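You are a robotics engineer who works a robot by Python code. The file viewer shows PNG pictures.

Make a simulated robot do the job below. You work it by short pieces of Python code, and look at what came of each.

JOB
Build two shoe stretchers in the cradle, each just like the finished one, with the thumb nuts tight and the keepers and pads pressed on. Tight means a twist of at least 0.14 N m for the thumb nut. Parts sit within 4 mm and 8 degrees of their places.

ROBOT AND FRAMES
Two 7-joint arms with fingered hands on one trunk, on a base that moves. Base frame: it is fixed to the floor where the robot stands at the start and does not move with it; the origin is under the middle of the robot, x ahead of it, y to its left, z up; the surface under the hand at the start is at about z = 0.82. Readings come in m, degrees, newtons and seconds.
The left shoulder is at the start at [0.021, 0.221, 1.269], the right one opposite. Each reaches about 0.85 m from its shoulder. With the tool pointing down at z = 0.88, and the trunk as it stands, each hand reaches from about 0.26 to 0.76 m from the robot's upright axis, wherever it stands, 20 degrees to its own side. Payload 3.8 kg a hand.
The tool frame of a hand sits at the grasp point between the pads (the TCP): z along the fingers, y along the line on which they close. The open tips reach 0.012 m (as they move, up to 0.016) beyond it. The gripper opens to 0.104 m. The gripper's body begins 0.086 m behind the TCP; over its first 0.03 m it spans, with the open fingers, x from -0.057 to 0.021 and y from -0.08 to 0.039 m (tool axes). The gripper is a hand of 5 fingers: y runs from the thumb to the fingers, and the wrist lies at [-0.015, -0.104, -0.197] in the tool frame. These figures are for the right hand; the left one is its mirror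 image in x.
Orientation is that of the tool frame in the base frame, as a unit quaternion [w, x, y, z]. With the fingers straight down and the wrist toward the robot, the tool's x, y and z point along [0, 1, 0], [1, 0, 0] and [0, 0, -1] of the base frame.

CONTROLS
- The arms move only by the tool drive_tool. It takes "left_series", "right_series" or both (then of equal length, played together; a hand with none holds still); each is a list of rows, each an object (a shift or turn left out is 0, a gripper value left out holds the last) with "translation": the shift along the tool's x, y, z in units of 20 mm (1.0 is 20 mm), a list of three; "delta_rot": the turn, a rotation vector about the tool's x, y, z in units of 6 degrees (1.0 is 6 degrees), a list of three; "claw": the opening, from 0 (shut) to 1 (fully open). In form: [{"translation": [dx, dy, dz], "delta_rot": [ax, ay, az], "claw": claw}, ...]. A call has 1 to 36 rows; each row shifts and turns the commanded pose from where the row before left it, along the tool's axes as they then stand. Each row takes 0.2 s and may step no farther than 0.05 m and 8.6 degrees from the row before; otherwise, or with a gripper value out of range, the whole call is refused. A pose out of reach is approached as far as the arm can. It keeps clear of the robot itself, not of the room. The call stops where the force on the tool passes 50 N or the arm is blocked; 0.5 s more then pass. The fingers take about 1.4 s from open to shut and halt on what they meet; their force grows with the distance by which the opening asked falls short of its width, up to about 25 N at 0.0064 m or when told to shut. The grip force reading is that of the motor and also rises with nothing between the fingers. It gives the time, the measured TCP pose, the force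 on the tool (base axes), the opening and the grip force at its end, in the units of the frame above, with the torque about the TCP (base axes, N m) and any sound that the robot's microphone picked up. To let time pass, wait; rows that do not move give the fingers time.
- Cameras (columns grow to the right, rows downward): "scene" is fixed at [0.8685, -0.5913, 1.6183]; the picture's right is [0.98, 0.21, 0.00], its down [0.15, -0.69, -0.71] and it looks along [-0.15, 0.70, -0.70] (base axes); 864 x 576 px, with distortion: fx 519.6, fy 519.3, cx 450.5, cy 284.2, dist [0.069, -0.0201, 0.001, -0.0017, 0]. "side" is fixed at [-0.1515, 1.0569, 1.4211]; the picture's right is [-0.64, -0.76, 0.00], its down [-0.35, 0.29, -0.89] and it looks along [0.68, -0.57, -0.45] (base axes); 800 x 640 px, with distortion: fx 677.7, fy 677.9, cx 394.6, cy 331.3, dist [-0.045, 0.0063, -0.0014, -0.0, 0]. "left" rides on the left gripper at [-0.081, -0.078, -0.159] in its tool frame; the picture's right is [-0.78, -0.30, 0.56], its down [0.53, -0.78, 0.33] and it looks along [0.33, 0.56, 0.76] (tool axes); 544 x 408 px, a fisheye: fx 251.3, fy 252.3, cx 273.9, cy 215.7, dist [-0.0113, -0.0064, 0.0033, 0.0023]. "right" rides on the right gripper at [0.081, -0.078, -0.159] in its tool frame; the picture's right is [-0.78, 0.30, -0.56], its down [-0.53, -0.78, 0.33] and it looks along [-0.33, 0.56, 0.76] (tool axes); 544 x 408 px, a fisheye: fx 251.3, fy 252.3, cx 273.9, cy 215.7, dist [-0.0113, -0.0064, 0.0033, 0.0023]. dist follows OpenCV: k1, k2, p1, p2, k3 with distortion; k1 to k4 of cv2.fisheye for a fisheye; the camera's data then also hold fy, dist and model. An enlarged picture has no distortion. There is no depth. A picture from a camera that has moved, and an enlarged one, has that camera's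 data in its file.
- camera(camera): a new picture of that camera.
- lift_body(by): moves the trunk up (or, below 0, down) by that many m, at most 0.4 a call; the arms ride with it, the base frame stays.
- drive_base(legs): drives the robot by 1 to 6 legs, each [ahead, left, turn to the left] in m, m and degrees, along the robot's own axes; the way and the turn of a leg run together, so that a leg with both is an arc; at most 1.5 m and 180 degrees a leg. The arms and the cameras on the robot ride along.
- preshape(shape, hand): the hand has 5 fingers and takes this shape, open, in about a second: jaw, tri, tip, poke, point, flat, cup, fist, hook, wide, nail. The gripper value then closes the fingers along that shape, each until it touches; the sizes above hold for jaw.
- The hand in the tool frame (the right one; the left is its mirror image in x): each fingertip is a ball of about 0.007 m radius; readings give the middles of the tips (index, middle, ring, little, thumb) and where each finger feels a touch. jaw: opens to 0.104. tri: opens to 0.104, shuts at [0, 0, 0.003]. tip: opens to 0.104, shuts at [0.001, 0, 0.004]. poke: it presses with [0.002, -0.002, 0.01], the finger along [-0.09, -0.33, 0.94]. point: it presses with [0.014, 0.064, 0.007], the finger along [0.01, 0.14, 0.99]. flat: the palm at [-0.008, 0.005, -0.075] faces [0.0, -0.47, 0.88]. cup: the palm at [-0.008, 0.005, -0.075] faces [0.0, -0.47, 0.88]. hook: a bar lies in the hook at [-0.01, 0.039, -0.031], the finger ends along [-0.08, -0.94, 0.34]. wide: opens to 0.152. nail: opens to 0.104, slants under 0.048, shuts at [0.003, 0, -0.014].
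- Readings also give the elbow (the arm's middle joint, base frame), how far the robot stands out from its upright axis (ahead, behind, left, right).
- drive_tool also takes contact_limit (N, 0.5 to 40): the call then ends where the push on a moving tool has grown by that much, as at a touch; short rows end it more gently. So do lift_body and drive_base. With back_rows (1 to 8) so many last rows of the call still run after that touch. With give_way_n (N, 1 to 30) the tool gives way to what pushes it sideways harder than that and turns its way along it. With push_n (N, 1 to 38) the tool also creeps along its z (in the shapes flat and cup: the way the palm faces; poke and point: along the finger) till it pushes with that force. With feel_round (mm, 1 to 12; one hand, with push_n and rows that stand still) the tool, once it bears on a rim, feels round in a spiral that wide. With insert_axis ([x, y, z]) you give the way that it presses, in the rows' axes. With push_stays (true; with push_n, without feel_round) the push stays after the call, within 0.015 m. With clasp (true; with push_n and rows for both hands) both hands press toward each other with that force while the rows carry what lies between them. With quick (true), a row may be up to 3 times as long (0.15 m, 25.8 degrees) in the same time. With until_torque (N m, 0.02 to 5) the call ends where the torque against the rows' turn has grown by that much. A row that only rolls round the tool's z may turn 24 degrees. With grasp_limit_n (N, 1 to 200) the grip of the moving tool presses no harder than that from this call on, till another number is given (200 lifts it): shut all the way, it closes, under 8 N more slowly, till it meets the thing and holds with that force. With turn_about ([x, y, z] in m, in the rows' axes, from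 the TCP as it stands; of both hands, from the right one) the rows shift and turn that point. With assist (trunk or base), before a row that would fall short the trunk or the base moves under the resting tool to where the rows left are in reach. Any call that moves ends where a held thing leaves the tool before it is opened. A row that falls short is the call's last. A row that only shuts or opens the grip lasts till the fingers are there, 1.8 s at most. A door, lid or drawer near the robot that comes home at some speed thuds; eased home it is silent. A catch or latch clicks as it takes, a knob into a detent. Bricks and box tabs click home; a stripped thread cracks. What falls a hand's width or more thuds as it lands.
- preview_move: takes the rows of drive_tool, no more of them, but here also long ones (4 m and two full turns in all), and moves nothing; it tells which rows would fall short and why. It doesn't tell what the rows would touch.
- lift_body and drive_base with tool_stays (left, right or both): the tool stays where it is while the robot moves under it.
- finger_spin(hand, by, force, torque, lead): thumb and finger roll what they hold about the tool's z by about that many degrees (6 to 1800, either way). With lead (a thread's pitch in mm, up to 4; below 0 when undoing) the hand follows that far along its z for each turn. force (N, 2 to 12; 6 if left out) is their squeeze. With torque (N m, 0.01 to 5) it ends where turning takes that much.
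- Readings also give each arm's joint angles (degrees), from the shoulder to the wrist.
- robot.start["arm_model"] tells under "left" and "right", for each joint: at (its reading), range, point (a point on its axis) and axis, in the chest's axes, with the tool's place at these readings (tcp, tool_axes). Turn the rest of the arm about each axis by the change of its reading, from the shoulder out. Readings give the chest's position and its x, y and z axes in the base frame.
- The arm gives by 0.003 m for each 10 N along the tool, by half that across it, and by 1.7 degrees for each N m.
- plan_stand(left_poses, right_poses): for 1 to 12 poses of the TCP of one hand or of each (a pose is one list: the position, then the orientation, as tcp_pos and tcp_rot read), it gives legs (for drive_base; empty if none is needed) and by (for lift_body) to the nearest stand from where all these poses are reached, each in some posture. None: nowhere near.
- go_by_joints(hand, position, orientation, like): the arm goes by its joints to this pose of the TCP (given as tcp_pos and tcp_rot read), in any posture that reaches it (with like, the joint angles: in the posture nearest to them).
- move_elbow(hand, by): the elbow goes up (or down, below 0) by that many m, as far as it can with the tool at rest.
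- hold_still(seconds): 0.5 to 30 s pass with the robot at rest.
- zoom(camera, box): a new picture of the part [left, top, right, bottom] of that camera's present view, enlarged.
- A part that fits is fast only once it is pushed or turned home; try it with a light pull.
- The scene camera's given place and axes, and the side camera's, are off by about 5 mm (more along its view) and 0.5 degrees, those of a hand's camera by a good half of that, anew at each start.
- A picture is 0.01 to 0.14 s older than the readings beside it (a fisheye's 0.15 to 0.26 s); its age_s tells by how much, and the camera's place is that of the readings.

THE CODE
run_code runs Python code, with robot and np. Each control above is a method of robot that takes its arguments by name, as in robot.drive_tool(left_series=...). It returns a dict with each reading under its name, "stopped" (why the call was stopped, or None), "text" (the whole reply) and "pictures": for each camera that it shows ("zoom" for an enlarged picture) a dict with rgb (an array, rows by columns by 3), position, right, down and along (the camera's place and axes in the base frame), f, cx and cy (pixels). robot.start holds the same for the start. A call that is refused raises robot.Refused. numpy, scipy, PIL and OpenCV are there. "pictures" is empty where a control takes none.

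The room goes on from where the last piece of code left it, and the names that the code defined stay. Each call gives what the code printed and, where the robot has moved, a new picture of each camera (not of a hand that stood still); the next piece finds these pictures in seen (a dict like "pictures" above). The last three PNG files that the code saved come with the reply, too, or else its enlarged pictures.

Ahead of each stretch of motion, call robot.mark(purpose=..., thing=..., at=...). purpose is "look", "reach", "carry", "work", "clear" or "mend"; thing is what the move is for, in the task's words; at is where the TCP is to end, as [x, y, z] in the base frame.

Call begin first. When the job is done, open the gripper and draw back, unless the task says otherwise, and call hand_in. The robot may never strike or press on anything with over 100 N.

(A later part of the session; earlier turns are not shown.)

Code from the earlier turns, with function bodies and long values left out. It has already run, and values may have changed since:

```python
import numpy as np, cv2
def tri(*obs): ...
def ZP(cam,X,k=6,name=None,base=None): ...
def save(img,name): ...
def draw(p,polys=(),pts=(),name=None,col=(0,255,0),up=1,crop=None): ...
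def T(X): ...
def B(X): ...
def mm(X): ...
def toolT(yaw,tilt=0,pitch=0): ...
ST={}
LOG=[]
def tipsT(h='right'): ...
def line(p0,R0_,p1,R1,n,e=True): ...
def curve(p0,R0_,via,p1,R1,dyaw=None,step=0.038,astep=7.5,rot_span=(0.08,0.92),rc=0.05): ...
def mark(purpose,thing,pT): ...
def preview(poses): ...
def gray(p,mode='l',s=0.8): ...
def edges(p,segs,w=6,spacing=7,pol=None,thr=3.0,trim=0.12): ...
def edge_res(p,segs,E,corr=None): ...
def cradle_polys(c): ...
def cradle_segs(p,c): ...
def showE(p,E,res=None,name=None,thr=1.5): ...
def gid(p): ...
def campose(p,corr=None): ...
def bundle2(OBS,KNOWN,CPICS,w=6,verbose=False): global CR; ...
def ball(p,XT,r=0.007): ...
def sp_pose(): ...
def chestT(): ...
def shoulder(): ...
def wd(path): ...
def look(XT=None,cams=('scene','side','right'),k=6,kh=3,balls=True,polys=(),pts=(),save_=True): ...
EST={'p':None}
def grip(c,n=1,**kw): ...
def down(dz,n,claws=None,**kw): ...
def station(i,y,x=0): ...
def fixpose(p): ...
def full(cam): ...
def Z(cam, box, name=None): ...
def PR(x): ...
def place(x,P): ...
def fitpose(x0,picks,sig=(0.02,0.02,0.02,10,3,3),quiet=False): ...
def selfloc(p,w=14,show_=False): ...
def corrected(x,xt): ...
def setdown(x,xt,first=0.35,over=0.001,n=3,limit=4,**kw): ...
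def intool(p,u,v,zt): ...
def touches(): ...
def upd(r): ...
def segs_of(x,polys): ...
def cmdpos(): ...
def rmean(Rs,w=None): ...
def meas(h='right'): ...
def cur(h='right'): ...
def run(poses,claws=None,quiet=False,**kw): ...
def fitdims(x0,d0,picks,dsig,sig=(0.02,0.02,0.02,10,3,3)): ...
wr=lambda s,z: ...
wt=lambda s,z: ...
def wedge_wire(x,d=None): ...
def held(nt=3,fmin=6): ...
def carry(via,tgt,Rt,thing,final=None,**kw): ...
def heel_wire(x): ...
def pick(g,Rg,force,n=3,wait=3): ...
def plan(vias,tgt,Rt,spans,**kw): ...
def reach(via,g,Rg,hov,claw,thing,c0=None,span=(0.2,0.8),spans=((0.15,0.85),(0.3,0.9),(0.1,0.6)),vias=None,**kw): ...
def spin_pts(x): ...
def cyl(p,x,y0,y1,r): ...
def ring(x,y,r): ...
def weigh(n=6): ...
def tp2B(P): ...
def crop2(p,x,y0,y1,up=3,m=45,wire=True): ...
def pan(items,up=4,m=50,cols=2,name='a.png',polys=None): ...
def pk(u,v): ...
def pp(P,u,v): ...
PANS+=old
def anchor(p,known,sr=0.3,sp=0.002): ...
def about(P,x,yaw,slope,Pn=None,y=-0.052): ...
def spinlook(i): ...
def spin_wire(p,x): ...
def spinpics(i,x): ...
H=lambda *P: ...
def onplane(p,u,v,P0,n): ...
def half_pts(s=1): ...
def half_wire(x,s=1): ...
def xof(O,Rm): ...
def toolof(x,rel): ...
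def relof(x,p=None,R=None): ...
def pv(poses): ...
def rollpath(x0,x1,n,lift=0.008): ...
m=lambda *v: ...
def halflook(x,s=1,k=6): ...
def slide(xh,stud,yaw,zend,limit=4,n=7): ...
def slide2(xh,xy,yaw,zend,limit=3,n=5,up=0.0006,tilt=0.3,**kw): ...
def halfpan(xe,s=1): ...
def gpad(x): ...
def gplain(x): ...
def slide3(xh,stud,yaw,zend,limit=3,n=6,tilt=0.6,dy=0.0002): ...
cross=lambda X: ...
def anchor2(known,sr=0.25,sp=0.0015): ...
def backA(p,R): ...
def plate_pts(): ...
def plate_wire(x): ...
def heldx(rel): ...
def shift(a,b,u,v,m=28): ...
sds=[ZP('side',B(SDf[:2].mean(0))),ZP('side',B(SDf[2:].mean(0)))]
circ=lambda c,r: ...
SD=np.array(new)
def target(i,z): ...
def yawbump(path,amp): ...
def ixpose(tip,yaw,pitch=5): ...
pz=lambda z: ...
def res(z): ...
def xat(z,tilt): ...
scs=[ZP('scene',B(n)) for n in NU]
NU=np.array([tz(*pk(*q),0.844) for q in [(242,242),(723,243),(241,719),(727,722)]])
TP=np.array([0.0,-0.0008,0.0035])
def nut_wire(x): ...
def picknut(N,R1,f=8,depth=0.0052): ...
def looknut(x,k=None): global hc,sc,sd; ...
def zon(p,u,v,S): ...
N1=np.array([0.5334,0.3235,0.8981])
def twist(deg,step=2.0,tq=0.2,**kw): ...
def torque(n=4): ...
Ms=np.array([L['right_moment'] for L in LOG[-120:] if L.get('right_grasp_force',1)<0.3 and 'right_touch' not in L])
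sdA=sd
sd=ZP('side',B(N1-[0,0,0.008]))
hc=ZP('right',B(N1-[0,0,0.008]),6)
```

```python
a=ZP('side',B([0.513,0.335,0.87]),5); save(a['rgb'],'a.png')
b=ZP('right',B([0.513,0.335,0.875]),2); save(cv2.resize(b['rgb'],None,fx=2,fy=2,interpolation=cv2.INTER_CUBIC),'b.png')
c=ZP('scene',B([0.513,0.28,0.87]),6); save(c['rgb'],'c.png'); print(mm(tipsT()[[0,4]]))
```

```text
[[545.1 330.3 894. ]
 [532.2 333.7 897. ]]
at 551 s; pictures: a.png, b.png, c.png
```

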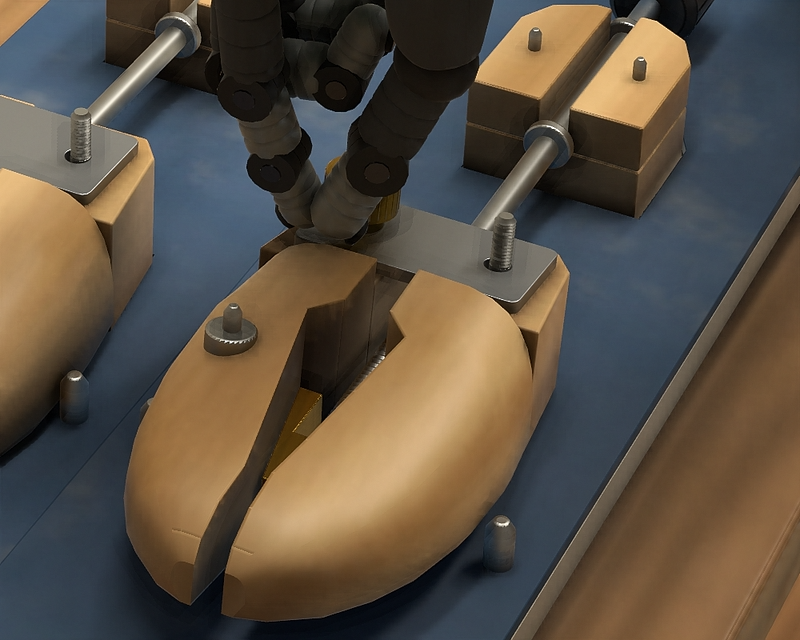

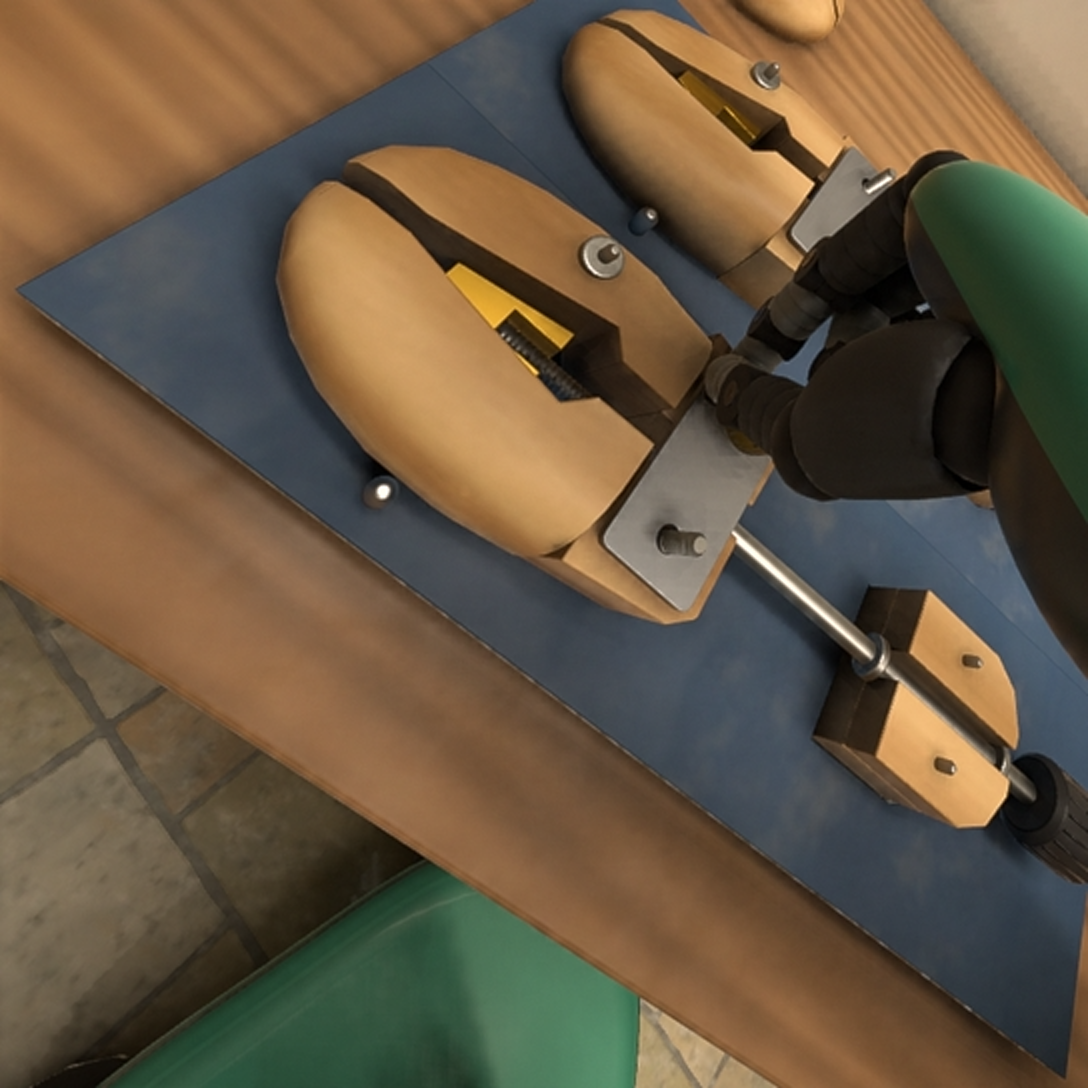

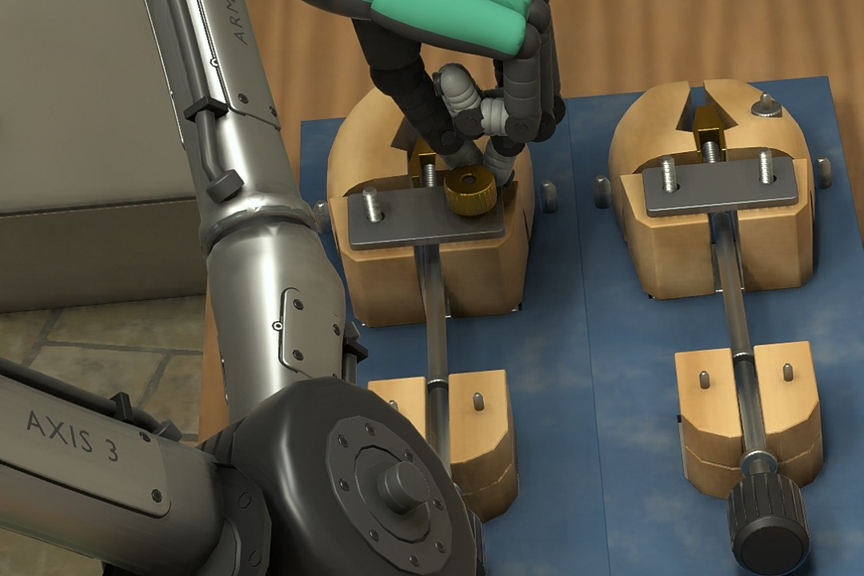

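```python
p,R=cur(); mark('mend','toe halves',p+[0,0.010,-0.0015])
path=[(p+[0,0.00125*k,-0.00025*min(k,6)],R) for k in range(1,9)]
r=run(path+[path[-1]]*2)
a=ZP('side',B([0.513,0.335,0.87]),5); save(a['rgb'],'a.png')
b=ZP('right',B([0.513,0.335,0.875]),2); save(cv2.resize(b['rgb'],None,fx=2,fy=2,interpolation=cv2.INTER_CUBIC),'b.png')
c=ZP('scene',B([0.513,0.28,0.87]),6); save(c['rgb'],'c.png'); print(mm(tipsT()[[0,4]]))
```

```text
t 553.4 stop: None | tcp [534.5 336.4 897.2] yaw 13.3 lean [-0.2  0.3] F [-0.5  0.1  0.2] M [-0.01 -0.01  0.02] w 0.0 g 22.9
   q [42.4, 19.4, -35.3, 100.0, -0.8, -109.4, 70.7] elbow [ 0.473 -0.004  0.965] chest z 1.1816
   > right_mean force: [0.29, -0.42, -0.07]
   > right joints allow a turn about the tool's z of: [10.0, -240.0]
[[540.1 339.4 893.2]
 [535.4 344.6 896.5]]
at 553 s; pictures: scene, right, side, a.png, b.png, c.png
```

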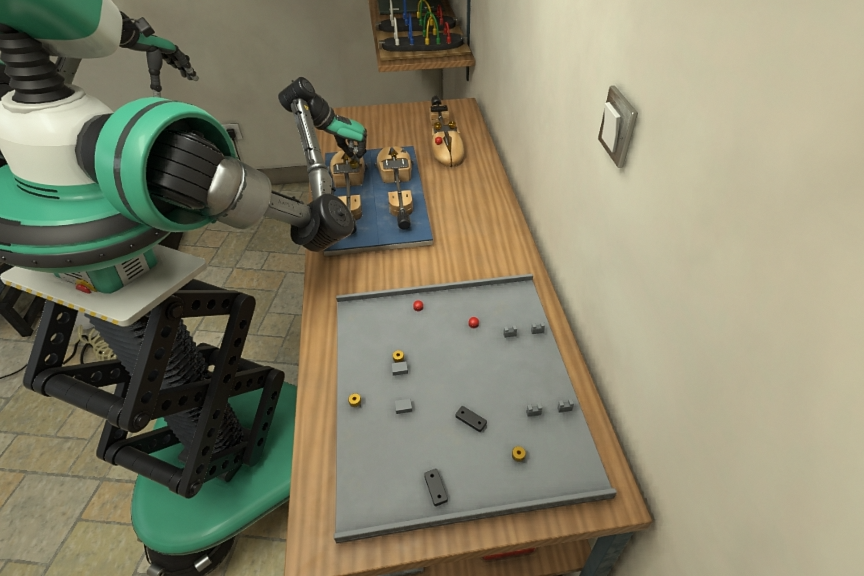

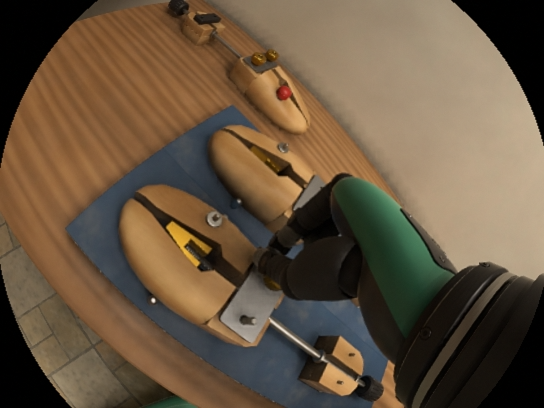

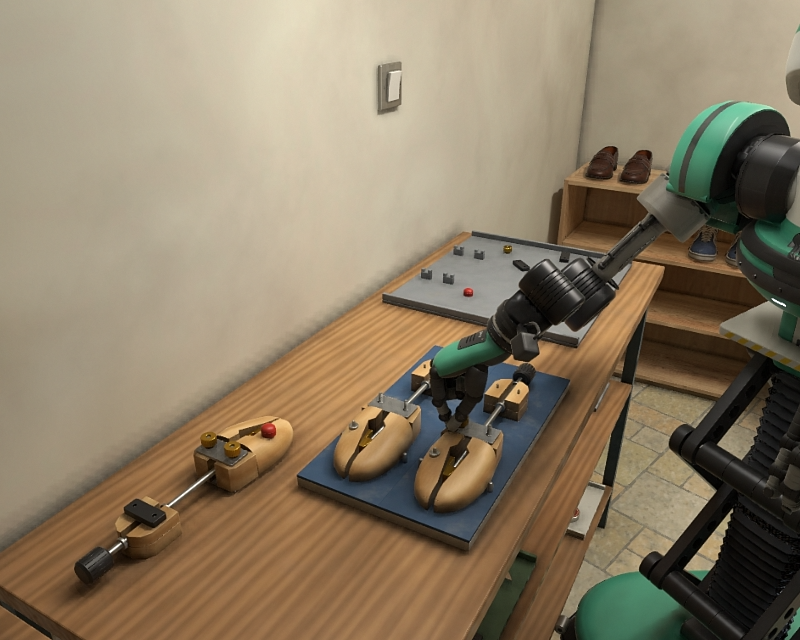

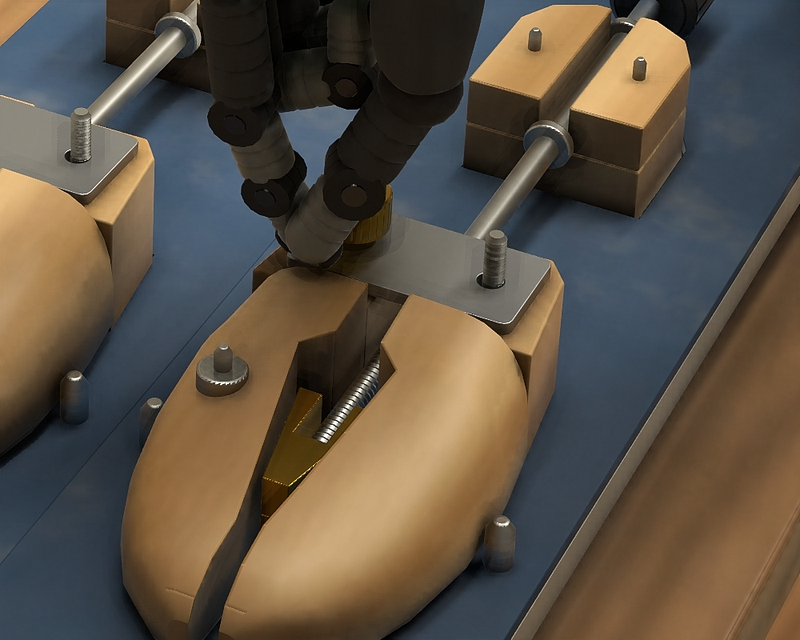

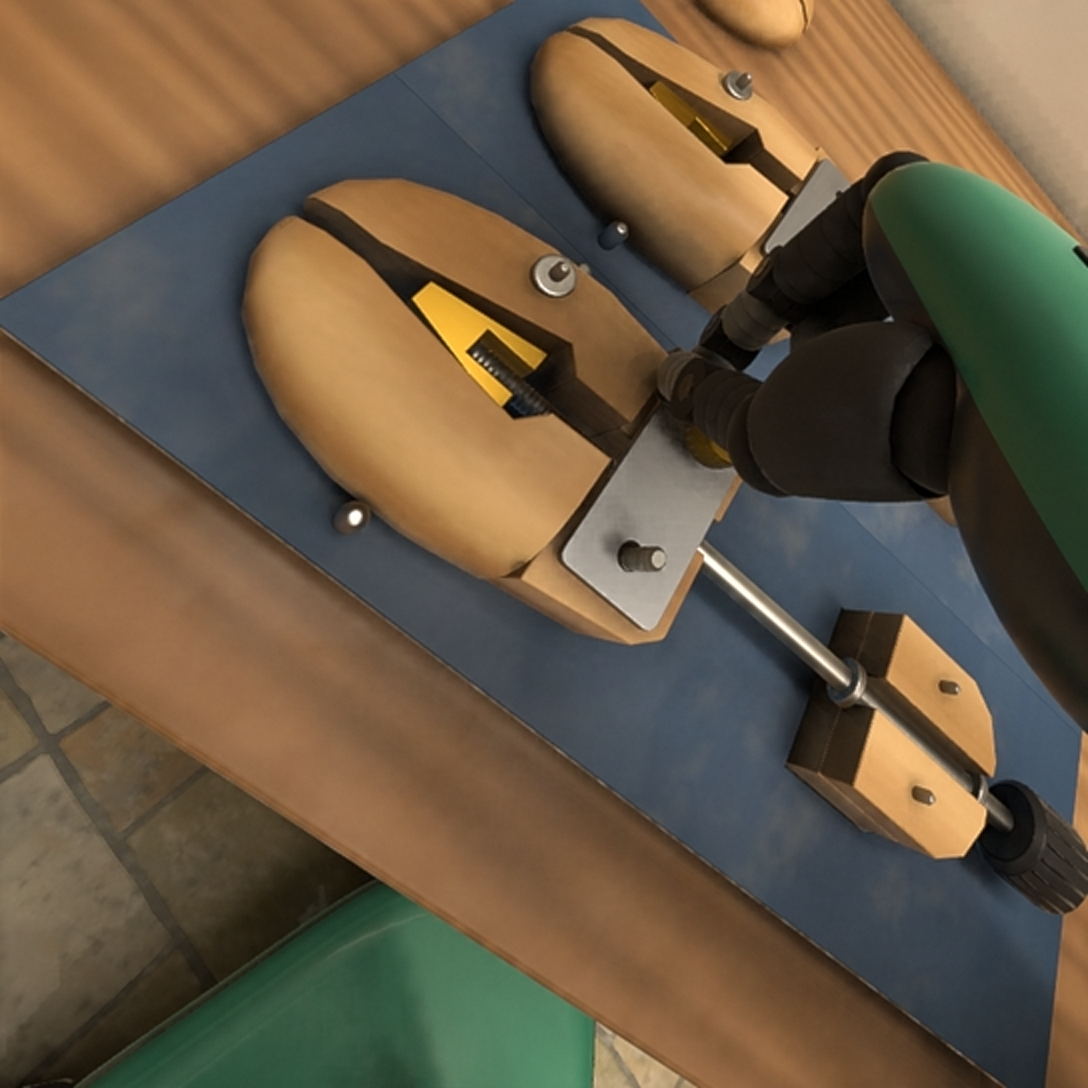

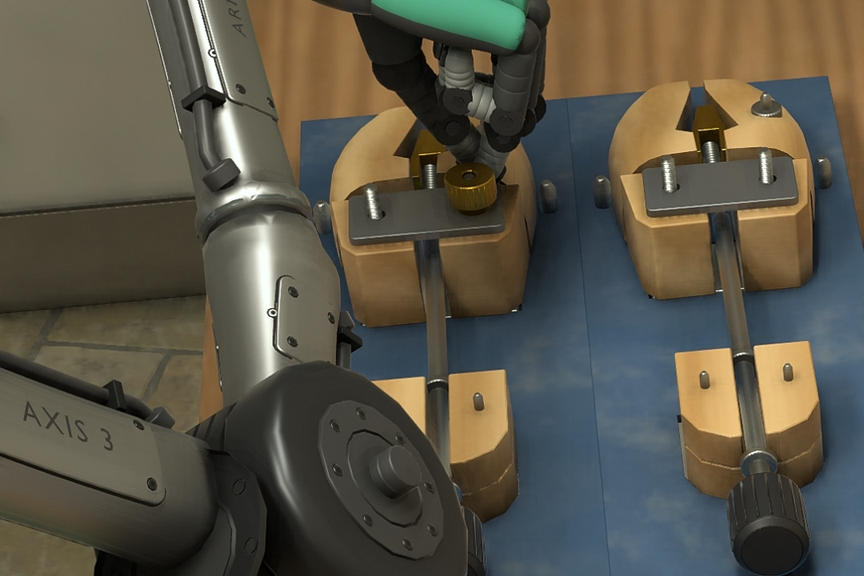

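```python
p,R=cur(); R1=toolT(20); p1=NU[1]-[0,0,0.0052]-R1@TP; ph=p1+[0,0,0.020]
path=curve(p,R,[p+[0,0.004,0.04],[0.63,0.15,0.935],[0.70,-0.06,0.925],[ph[0]+0.015,ph[1]+0.015,0.895]],ph,R1,step=0.045,rc=0.09)
path=[(p+[0,0.001,0.008],R),(p+[0,0.002,0.02],R)]+curve(p+[0,0.002,0.02],R,[p+[0.01,-0.01,0.042],[0.63,0.15,0.935],[0.70,-0.06,0.925],[ph[0]+0.015,ph[1]+0.015,0.895]],ph,R1,step=0.045,rc=0.09)
print(len(path),wd(path)); ok=pv(path+[(p1,R1)])
if ok:
    mark('reach','thumb nut',p1)
    n=len(path); r=run(path+[path[-1]],[0,0.1,0.25]+[0.32]*(n-2),grasp_limit_n=8)
    print(np.round(np.array(ST['right_fingertips'])*1000,1)[[0,4]])
    o=look(NU[1],cams=('scene','right'),kh=4)
    a=ZP('side',B([0.513,0.335,0.87]),5); save(a['rgb'],'c.png')
```

```text
22 [0.44 0.44 0.43 0.42 0.4  0.38 0.36 0.34 0.32 0.31 0.3  0.29 0.29 0.29 0.29 0.28 0.28 0.28 0.28 0.29 0.3  0.3 ]
preview(24): every row is in reach
t 558.3 stop: None | tcp [ 594.7 -268.8  863.1] yaw 20.0 lean [-0.1 -0. ] F [ 0.2  0.3 -0.7] M [ 0.01 -0.04  0.02] w 0.0351 g 0.0
   q [-52.2, -5.7, 77.0, 133.3, 65.3, -64.2, -14.7] elbow [ 0.176 -0.33   1.018] chest z 1.1807
   > right joints allow a turn about the tool's z of: [280.0, -160.0]
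[[  0.   24.7   4.3]
 [ -0.2 -25.4   3.5]]
at 558 s; pictures: scene, right, side, a.png, b.png, c.png
```

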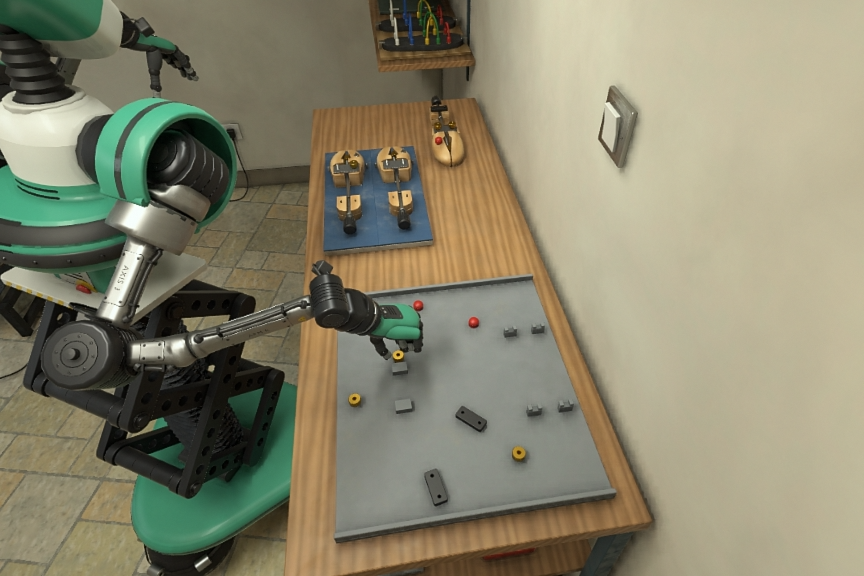

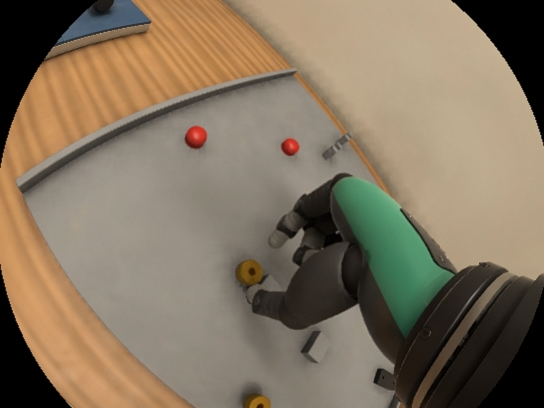

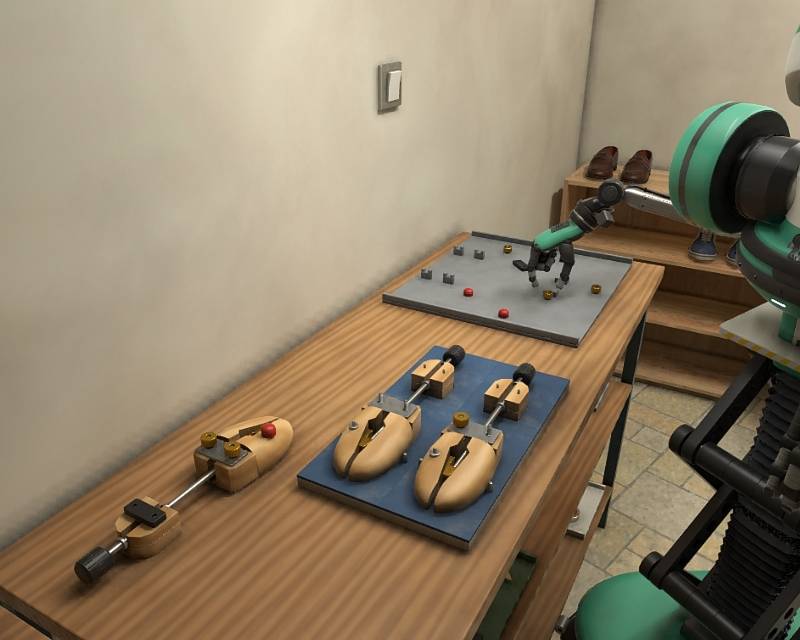

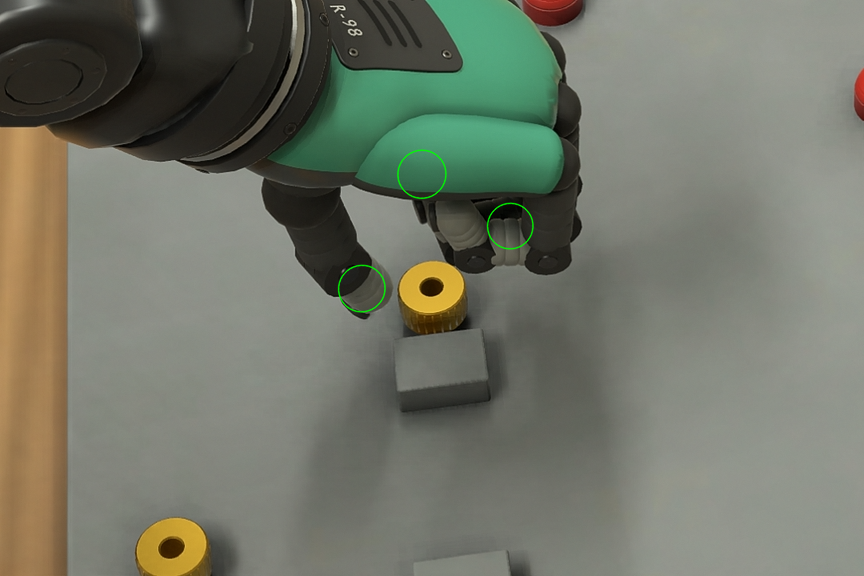

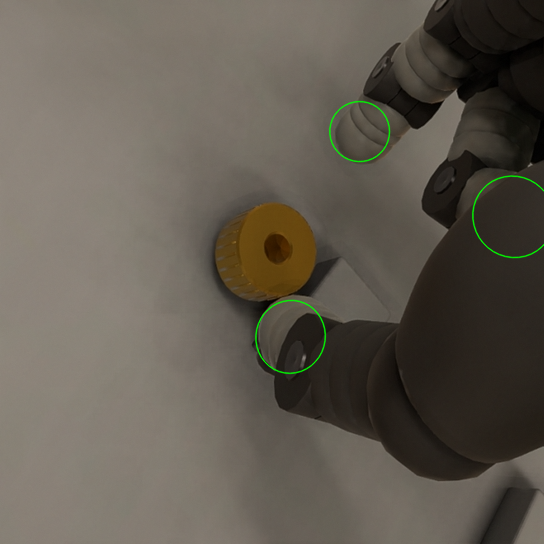

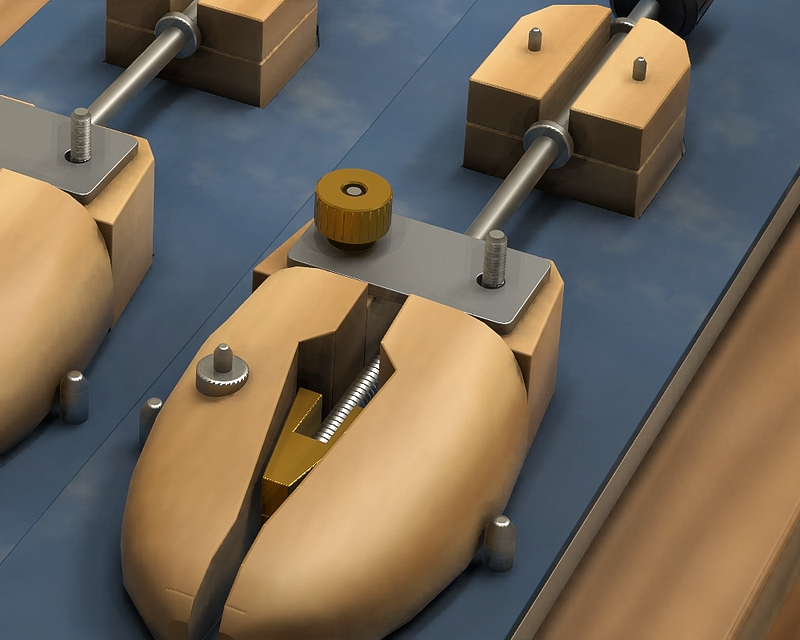

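```python
def studpics():
    global scs,sds
    scs=ZP('scene',B(SD.mean(0))); sds=[ZP('side',B(SD[:2].mean(0))),ZP('side',B(SD[2:].mean(0)))]
    pan([(scs,s) for s in SD]+[(sds[i//2],s) for i,s in enumerate(SD)],up=6,m=32,cols=4,name='c.png',polys=[circ(s,0.002) for s in SD])
    return list(PANS)
PS=studpics()
EST['p']=meas()[0]+[0.0005,0,0]
r=picknut(NU[1],R1)
xN=np.r_[NU[1],0,0,0]; relN=relof(xN)
tch=r.get('right_touch')
if tch and tch[0] is not None and tch[4] is not None:
    p,R=cur(); mark('carry','thumb nut',SD[0]+[0,0,0.002])
    r=run([(p+[0,0,0.005],R),(p+[0,0,0.014],R),(p+[0,0,0.02],R),(p+[0,0,0.02],R)])
x=heldx(relN); print('in tool',mm(cur()[1].T@(x[:3]-cur()[0])))
sc=ZP('scene',B(x[:3])); sd=ZP('side',B(x[:3])); hc=ZP('right',B(x[:3]),6)
pan([(sc,x[:3]),(sd,x[:3])],up=5,m=70,cols=2,name='a.png',polys=nut_wire(x)); draw(hc,nut_wire(x),name='b.png')
```

```text
t 559.9 stop: None | tcp [ 591.9 -267.9  841.9] yaw 20.0 lean [-0. -0.] F [ 0.1  0.2 -0.1] M [-0.02 -0.02 -0.03] w 0.0351 g 0.1
   q [-58.4, -5.5, 70.8, 132.1, 65.3, -55.7, -13.6] elbow [ 0.168 -0.342  1.041] chest z 1.1818
   > right joints allow a turn about the tool's z of: [280.0, -180.0]
t 562.0 stop: None | tcp [ 591.7 -267.9  841.8] yaw 20.0 lean [-0. -0.] F [0.1 0.3 0.1] M [-0.01  0.   -0.02] w 0.0159 g 7.8
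   q [-58.4, -5.5, 70.8, 132.1, 65.3, -55.7, -13.7] elbow [ 0.168 -0.342  1.041] chest z 1.1818
   > right_mean force: [-0.1, 0.02, 0.1]
   > right_touch: [[0.0012, 0.0098, 0.0034], -, -, -, [-0.0004, -0.0109, 0.0026]]
   > right joints allow a turn about the tool's z of: [280.0, -180.0]
[[  0.2  14.7   4.1]
 [ -0.2 -15.9   2.6]]
t 563.3 stop: None | tcp [ 591.  -268.4  862. ] yaw 20.0 lean [ 0. -0.] F [ 0.3  0.3 -0.6] M [-0.01 -0.01 -0.02] w 0.0162 g 7.8
   q [-65.6, -2.8, 71.6, 133.6, 69.9, -53.0, -10.2] elbow [ 0.175 -0.363  1.074] chest z 1.1822
   > right_touch: [[0.0009, 0.009, 0.0032], -, -, -, [0.0, -0.0106, 0.0026]]
   > right joints allow a turn about the tool's z of: [40.0, -160.0]
in tool [-0.5 -0.1 -2.2]
at 563 s; pictures: scene, right, side, c.png, a.png, b.png
```

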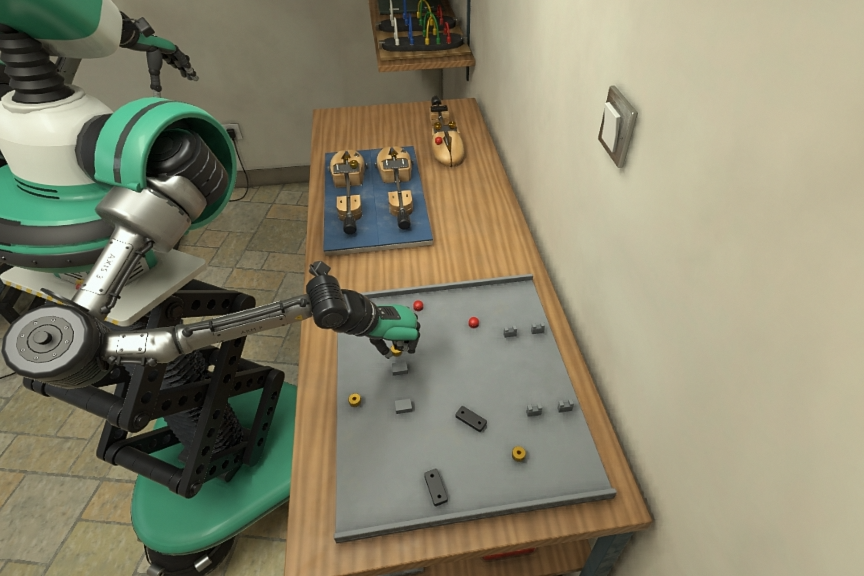

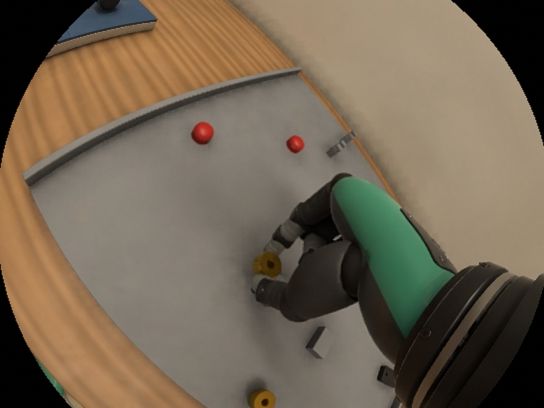

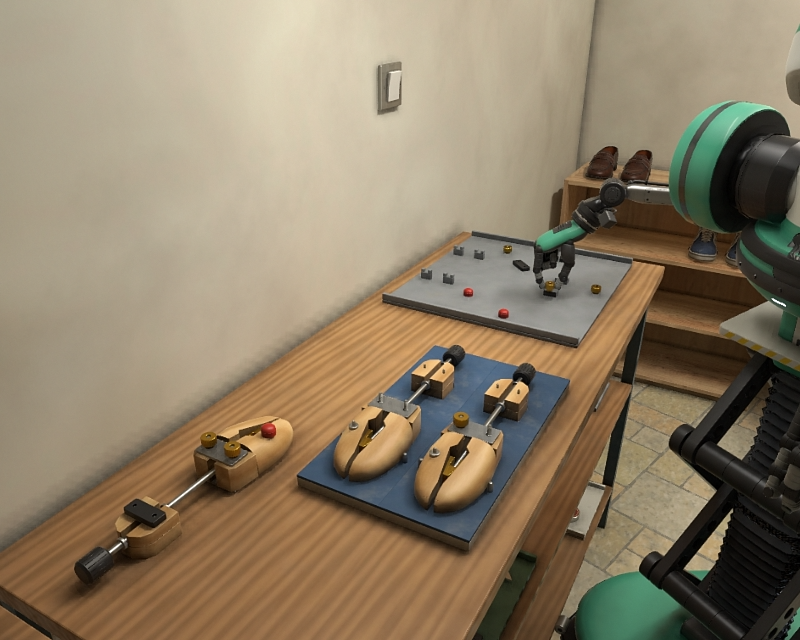

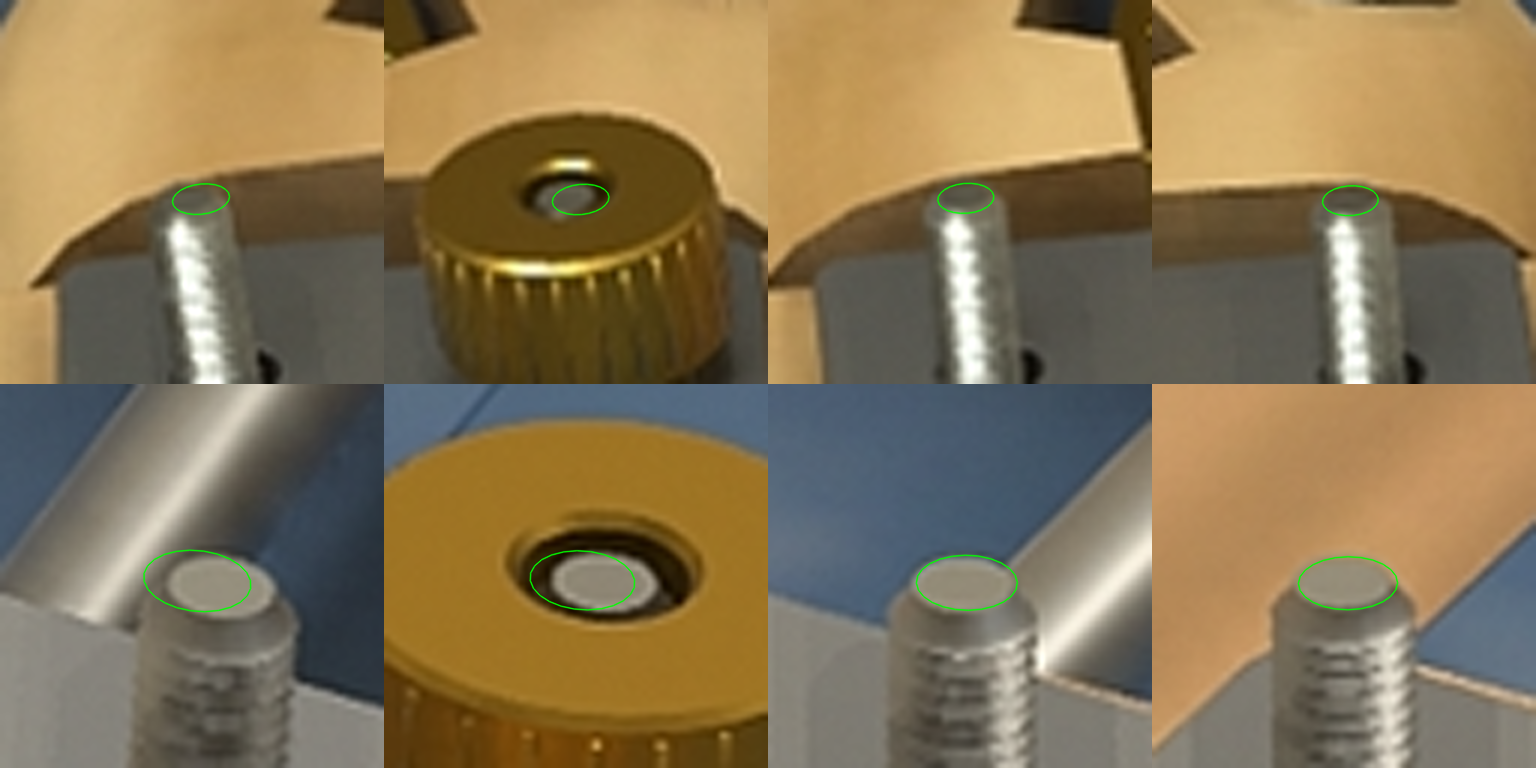

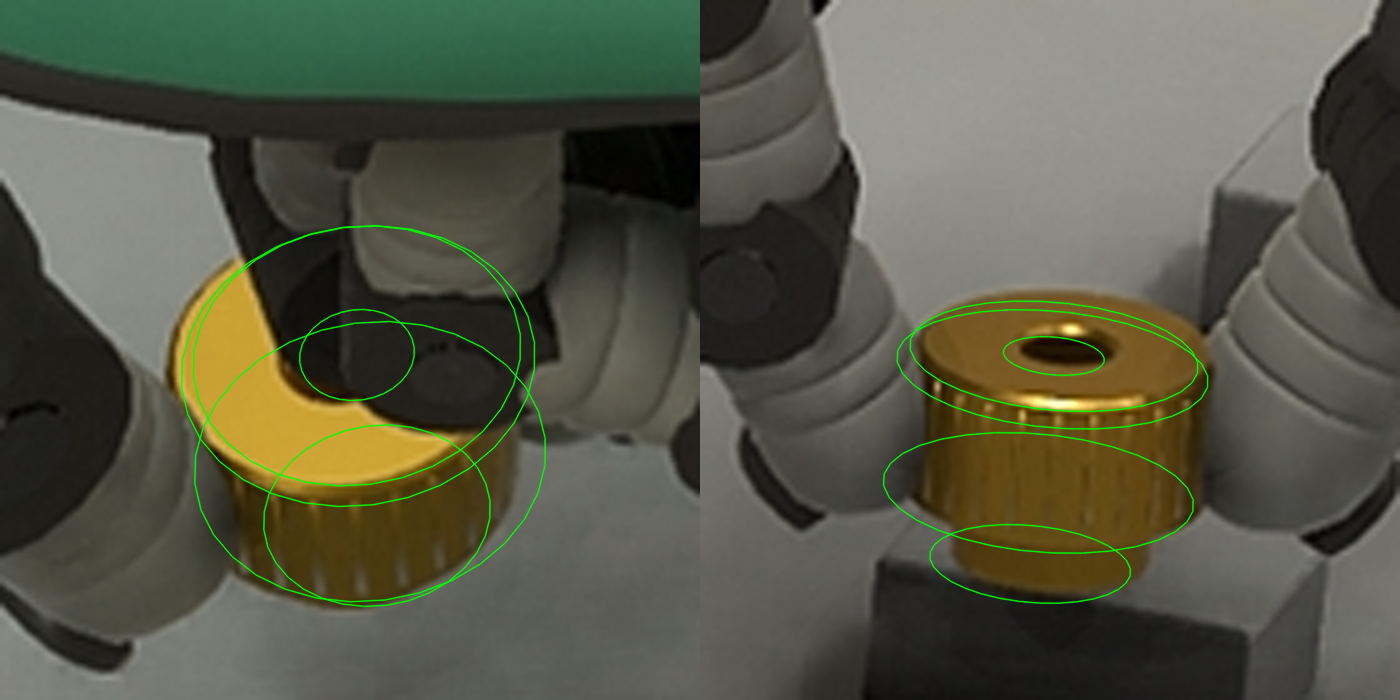

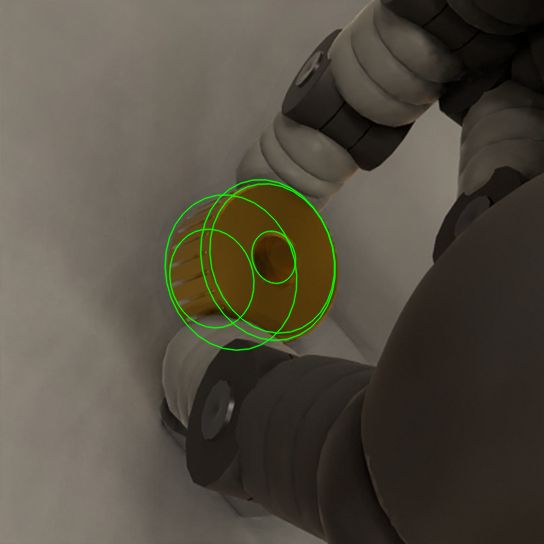

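```python
PANS[:]=PS
for k,(a,b) in enumerate([((193,197),(219,586)),((569,198),(604,582))]):
    X,e=tri(pk(*a),pk(*b)); SD[k]=T(X); print(mm(SD[k]),e)
p,R=cur(); relN=relof(np.r_[p+R@np.array([0.0003,-0.0006,-0.003]),0,0,0])
def carrynut(S,yaw,via,dyaw=None):
    global x
    p,R=cur(); R1=toolT(yaw); xt=xof(np.r_[S[:2],0.9175],R1@relN[1].T); p1,R1=toolof(xt,relN)
    path=curve(p,R,via+[[p1[0]+0.005,p1[1]-0.02,0.932]],p1,R1,dyaw=dyaw,step=0.042,rc=0.09)
    print(len(path),wd(path))
    if pv(path+[(p1-[0,0,0.02],R1)]):
        r=run(path+[path[-1]]*2); x=heldx(relN); looknut(x)
carrynut(SD[0],125,[[0.605,-0.25,0.905],[0.675,-0.06,0.93],[0.60,0.16,0.935]])
```

```text
[491.5 321.7 897.2] [0.2, 0.2]
[533.3 321.7 897.3] [0.06, 0.06]
22 [0.29 0.29 0.28 0.28 0.28 0.29 0.3  0.31 0.32 0.32 0.33 0.34 0.35 0.36 0.37 0.39 0.4  0.41 0.43 0.44 0.44 0.45]
preview(24): every row is in reach
t 568.6 stop: None | tcp [489.9 323.1 913.5] yaw 125.1 lean [-0.1  0.1] F [-0.5 -0.7  0.2] M [0.01 0.04 0.01] w 0.0161 g 8.3
   q [-57.7, 133.6, 44.5, 97.9, 136.2, -32.5, -47.8] elbow [ 0.581 -0.055  1.254] chest z 1.1808
   > right_mean force: [0.03, 0.19, -0.29]
   > right_touch: [[0.0021, 0.0098, 0.0039], -, -, -, [0.0013, -0.01, 0.0024]]
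   > right joints allow a turn about the tool's z of: [20.0, -40.0]
at 569 s; pictures: scene, right, side, a.png, b.png
```

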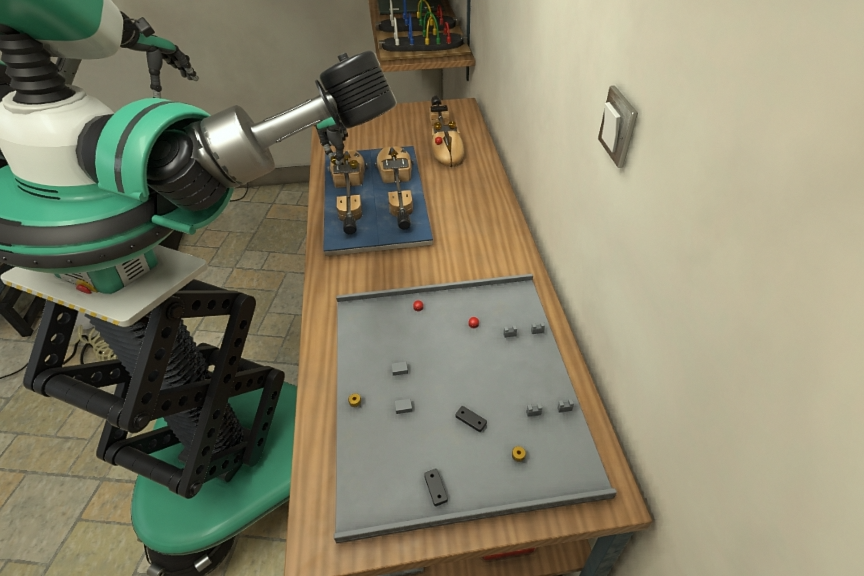

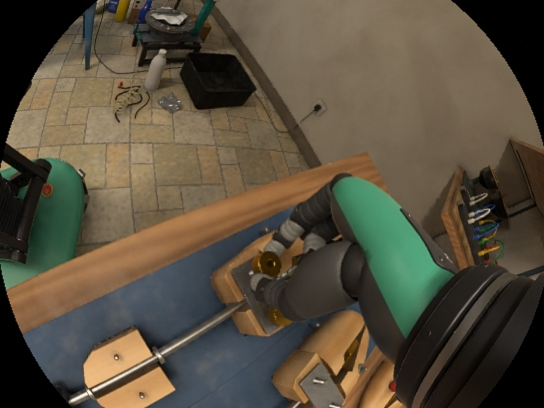

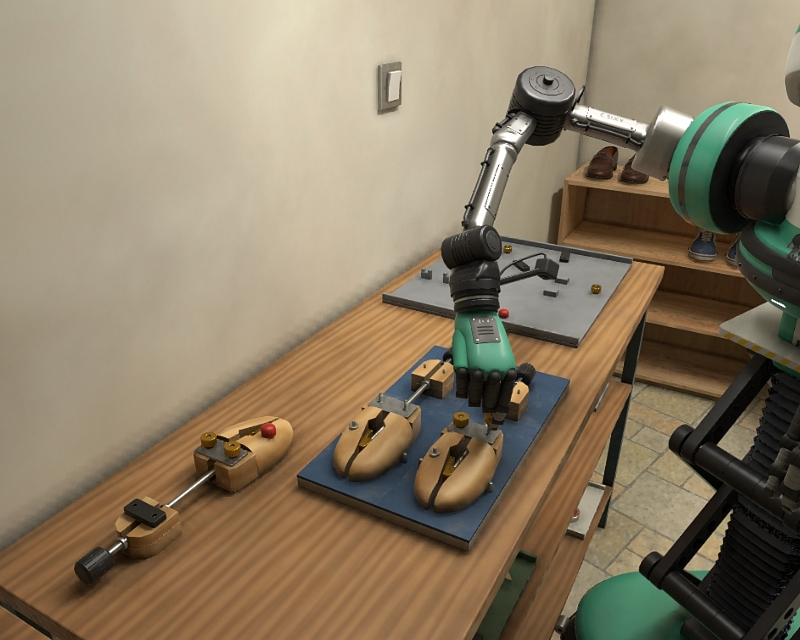

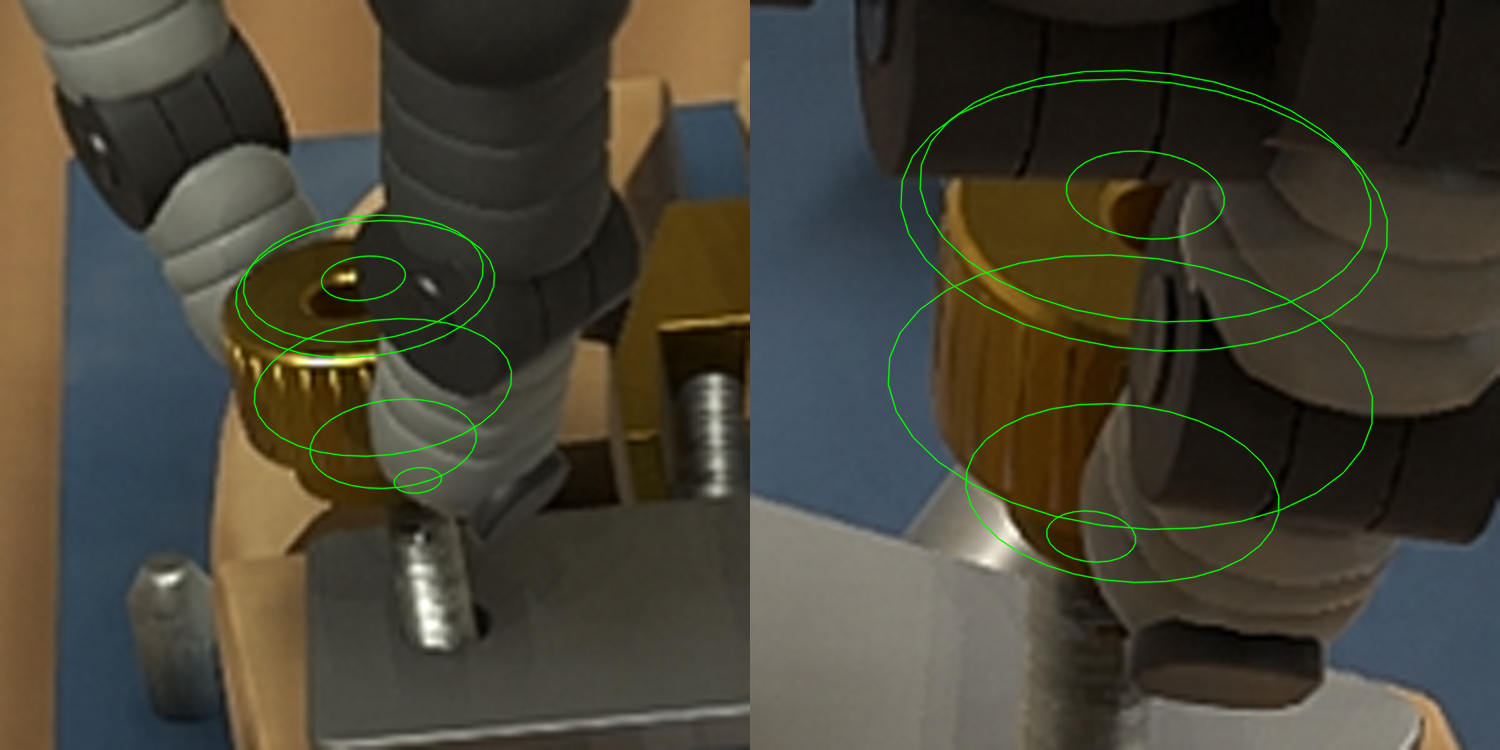

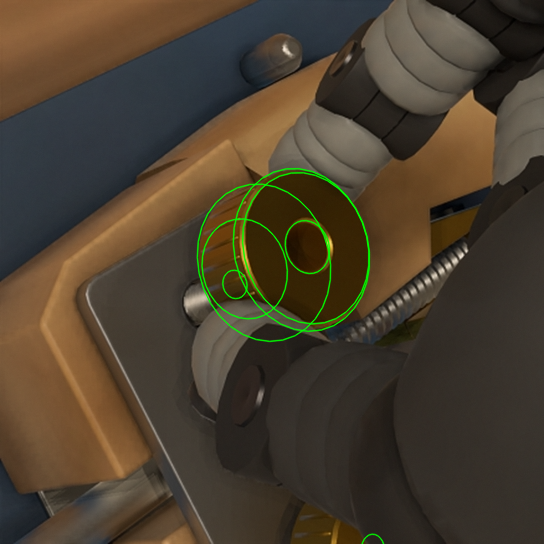

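```python
X,e=tri(pk(346,295),pk(1183,212)); X=T(X); print(mm(X),e,mm(X-SD[0]))
x=np.r_[X,x[3:]]; relN=relof(x)
c=x[:3]-[0,0,0.010]
pan([(sc,c),(sd,c)],up=5,m=75,cols=2,name='a.png',polys=nut_wire(x)+[circ(s,0.002) for s in SD]+[circ(SD[0]-[0,0,0.008],0.003)])
```

```text
[488.4 321.5 915.6] [0.02, 0.02] [-3.1 -0.2 18.4]
at 569 s; pictures: a.png
```

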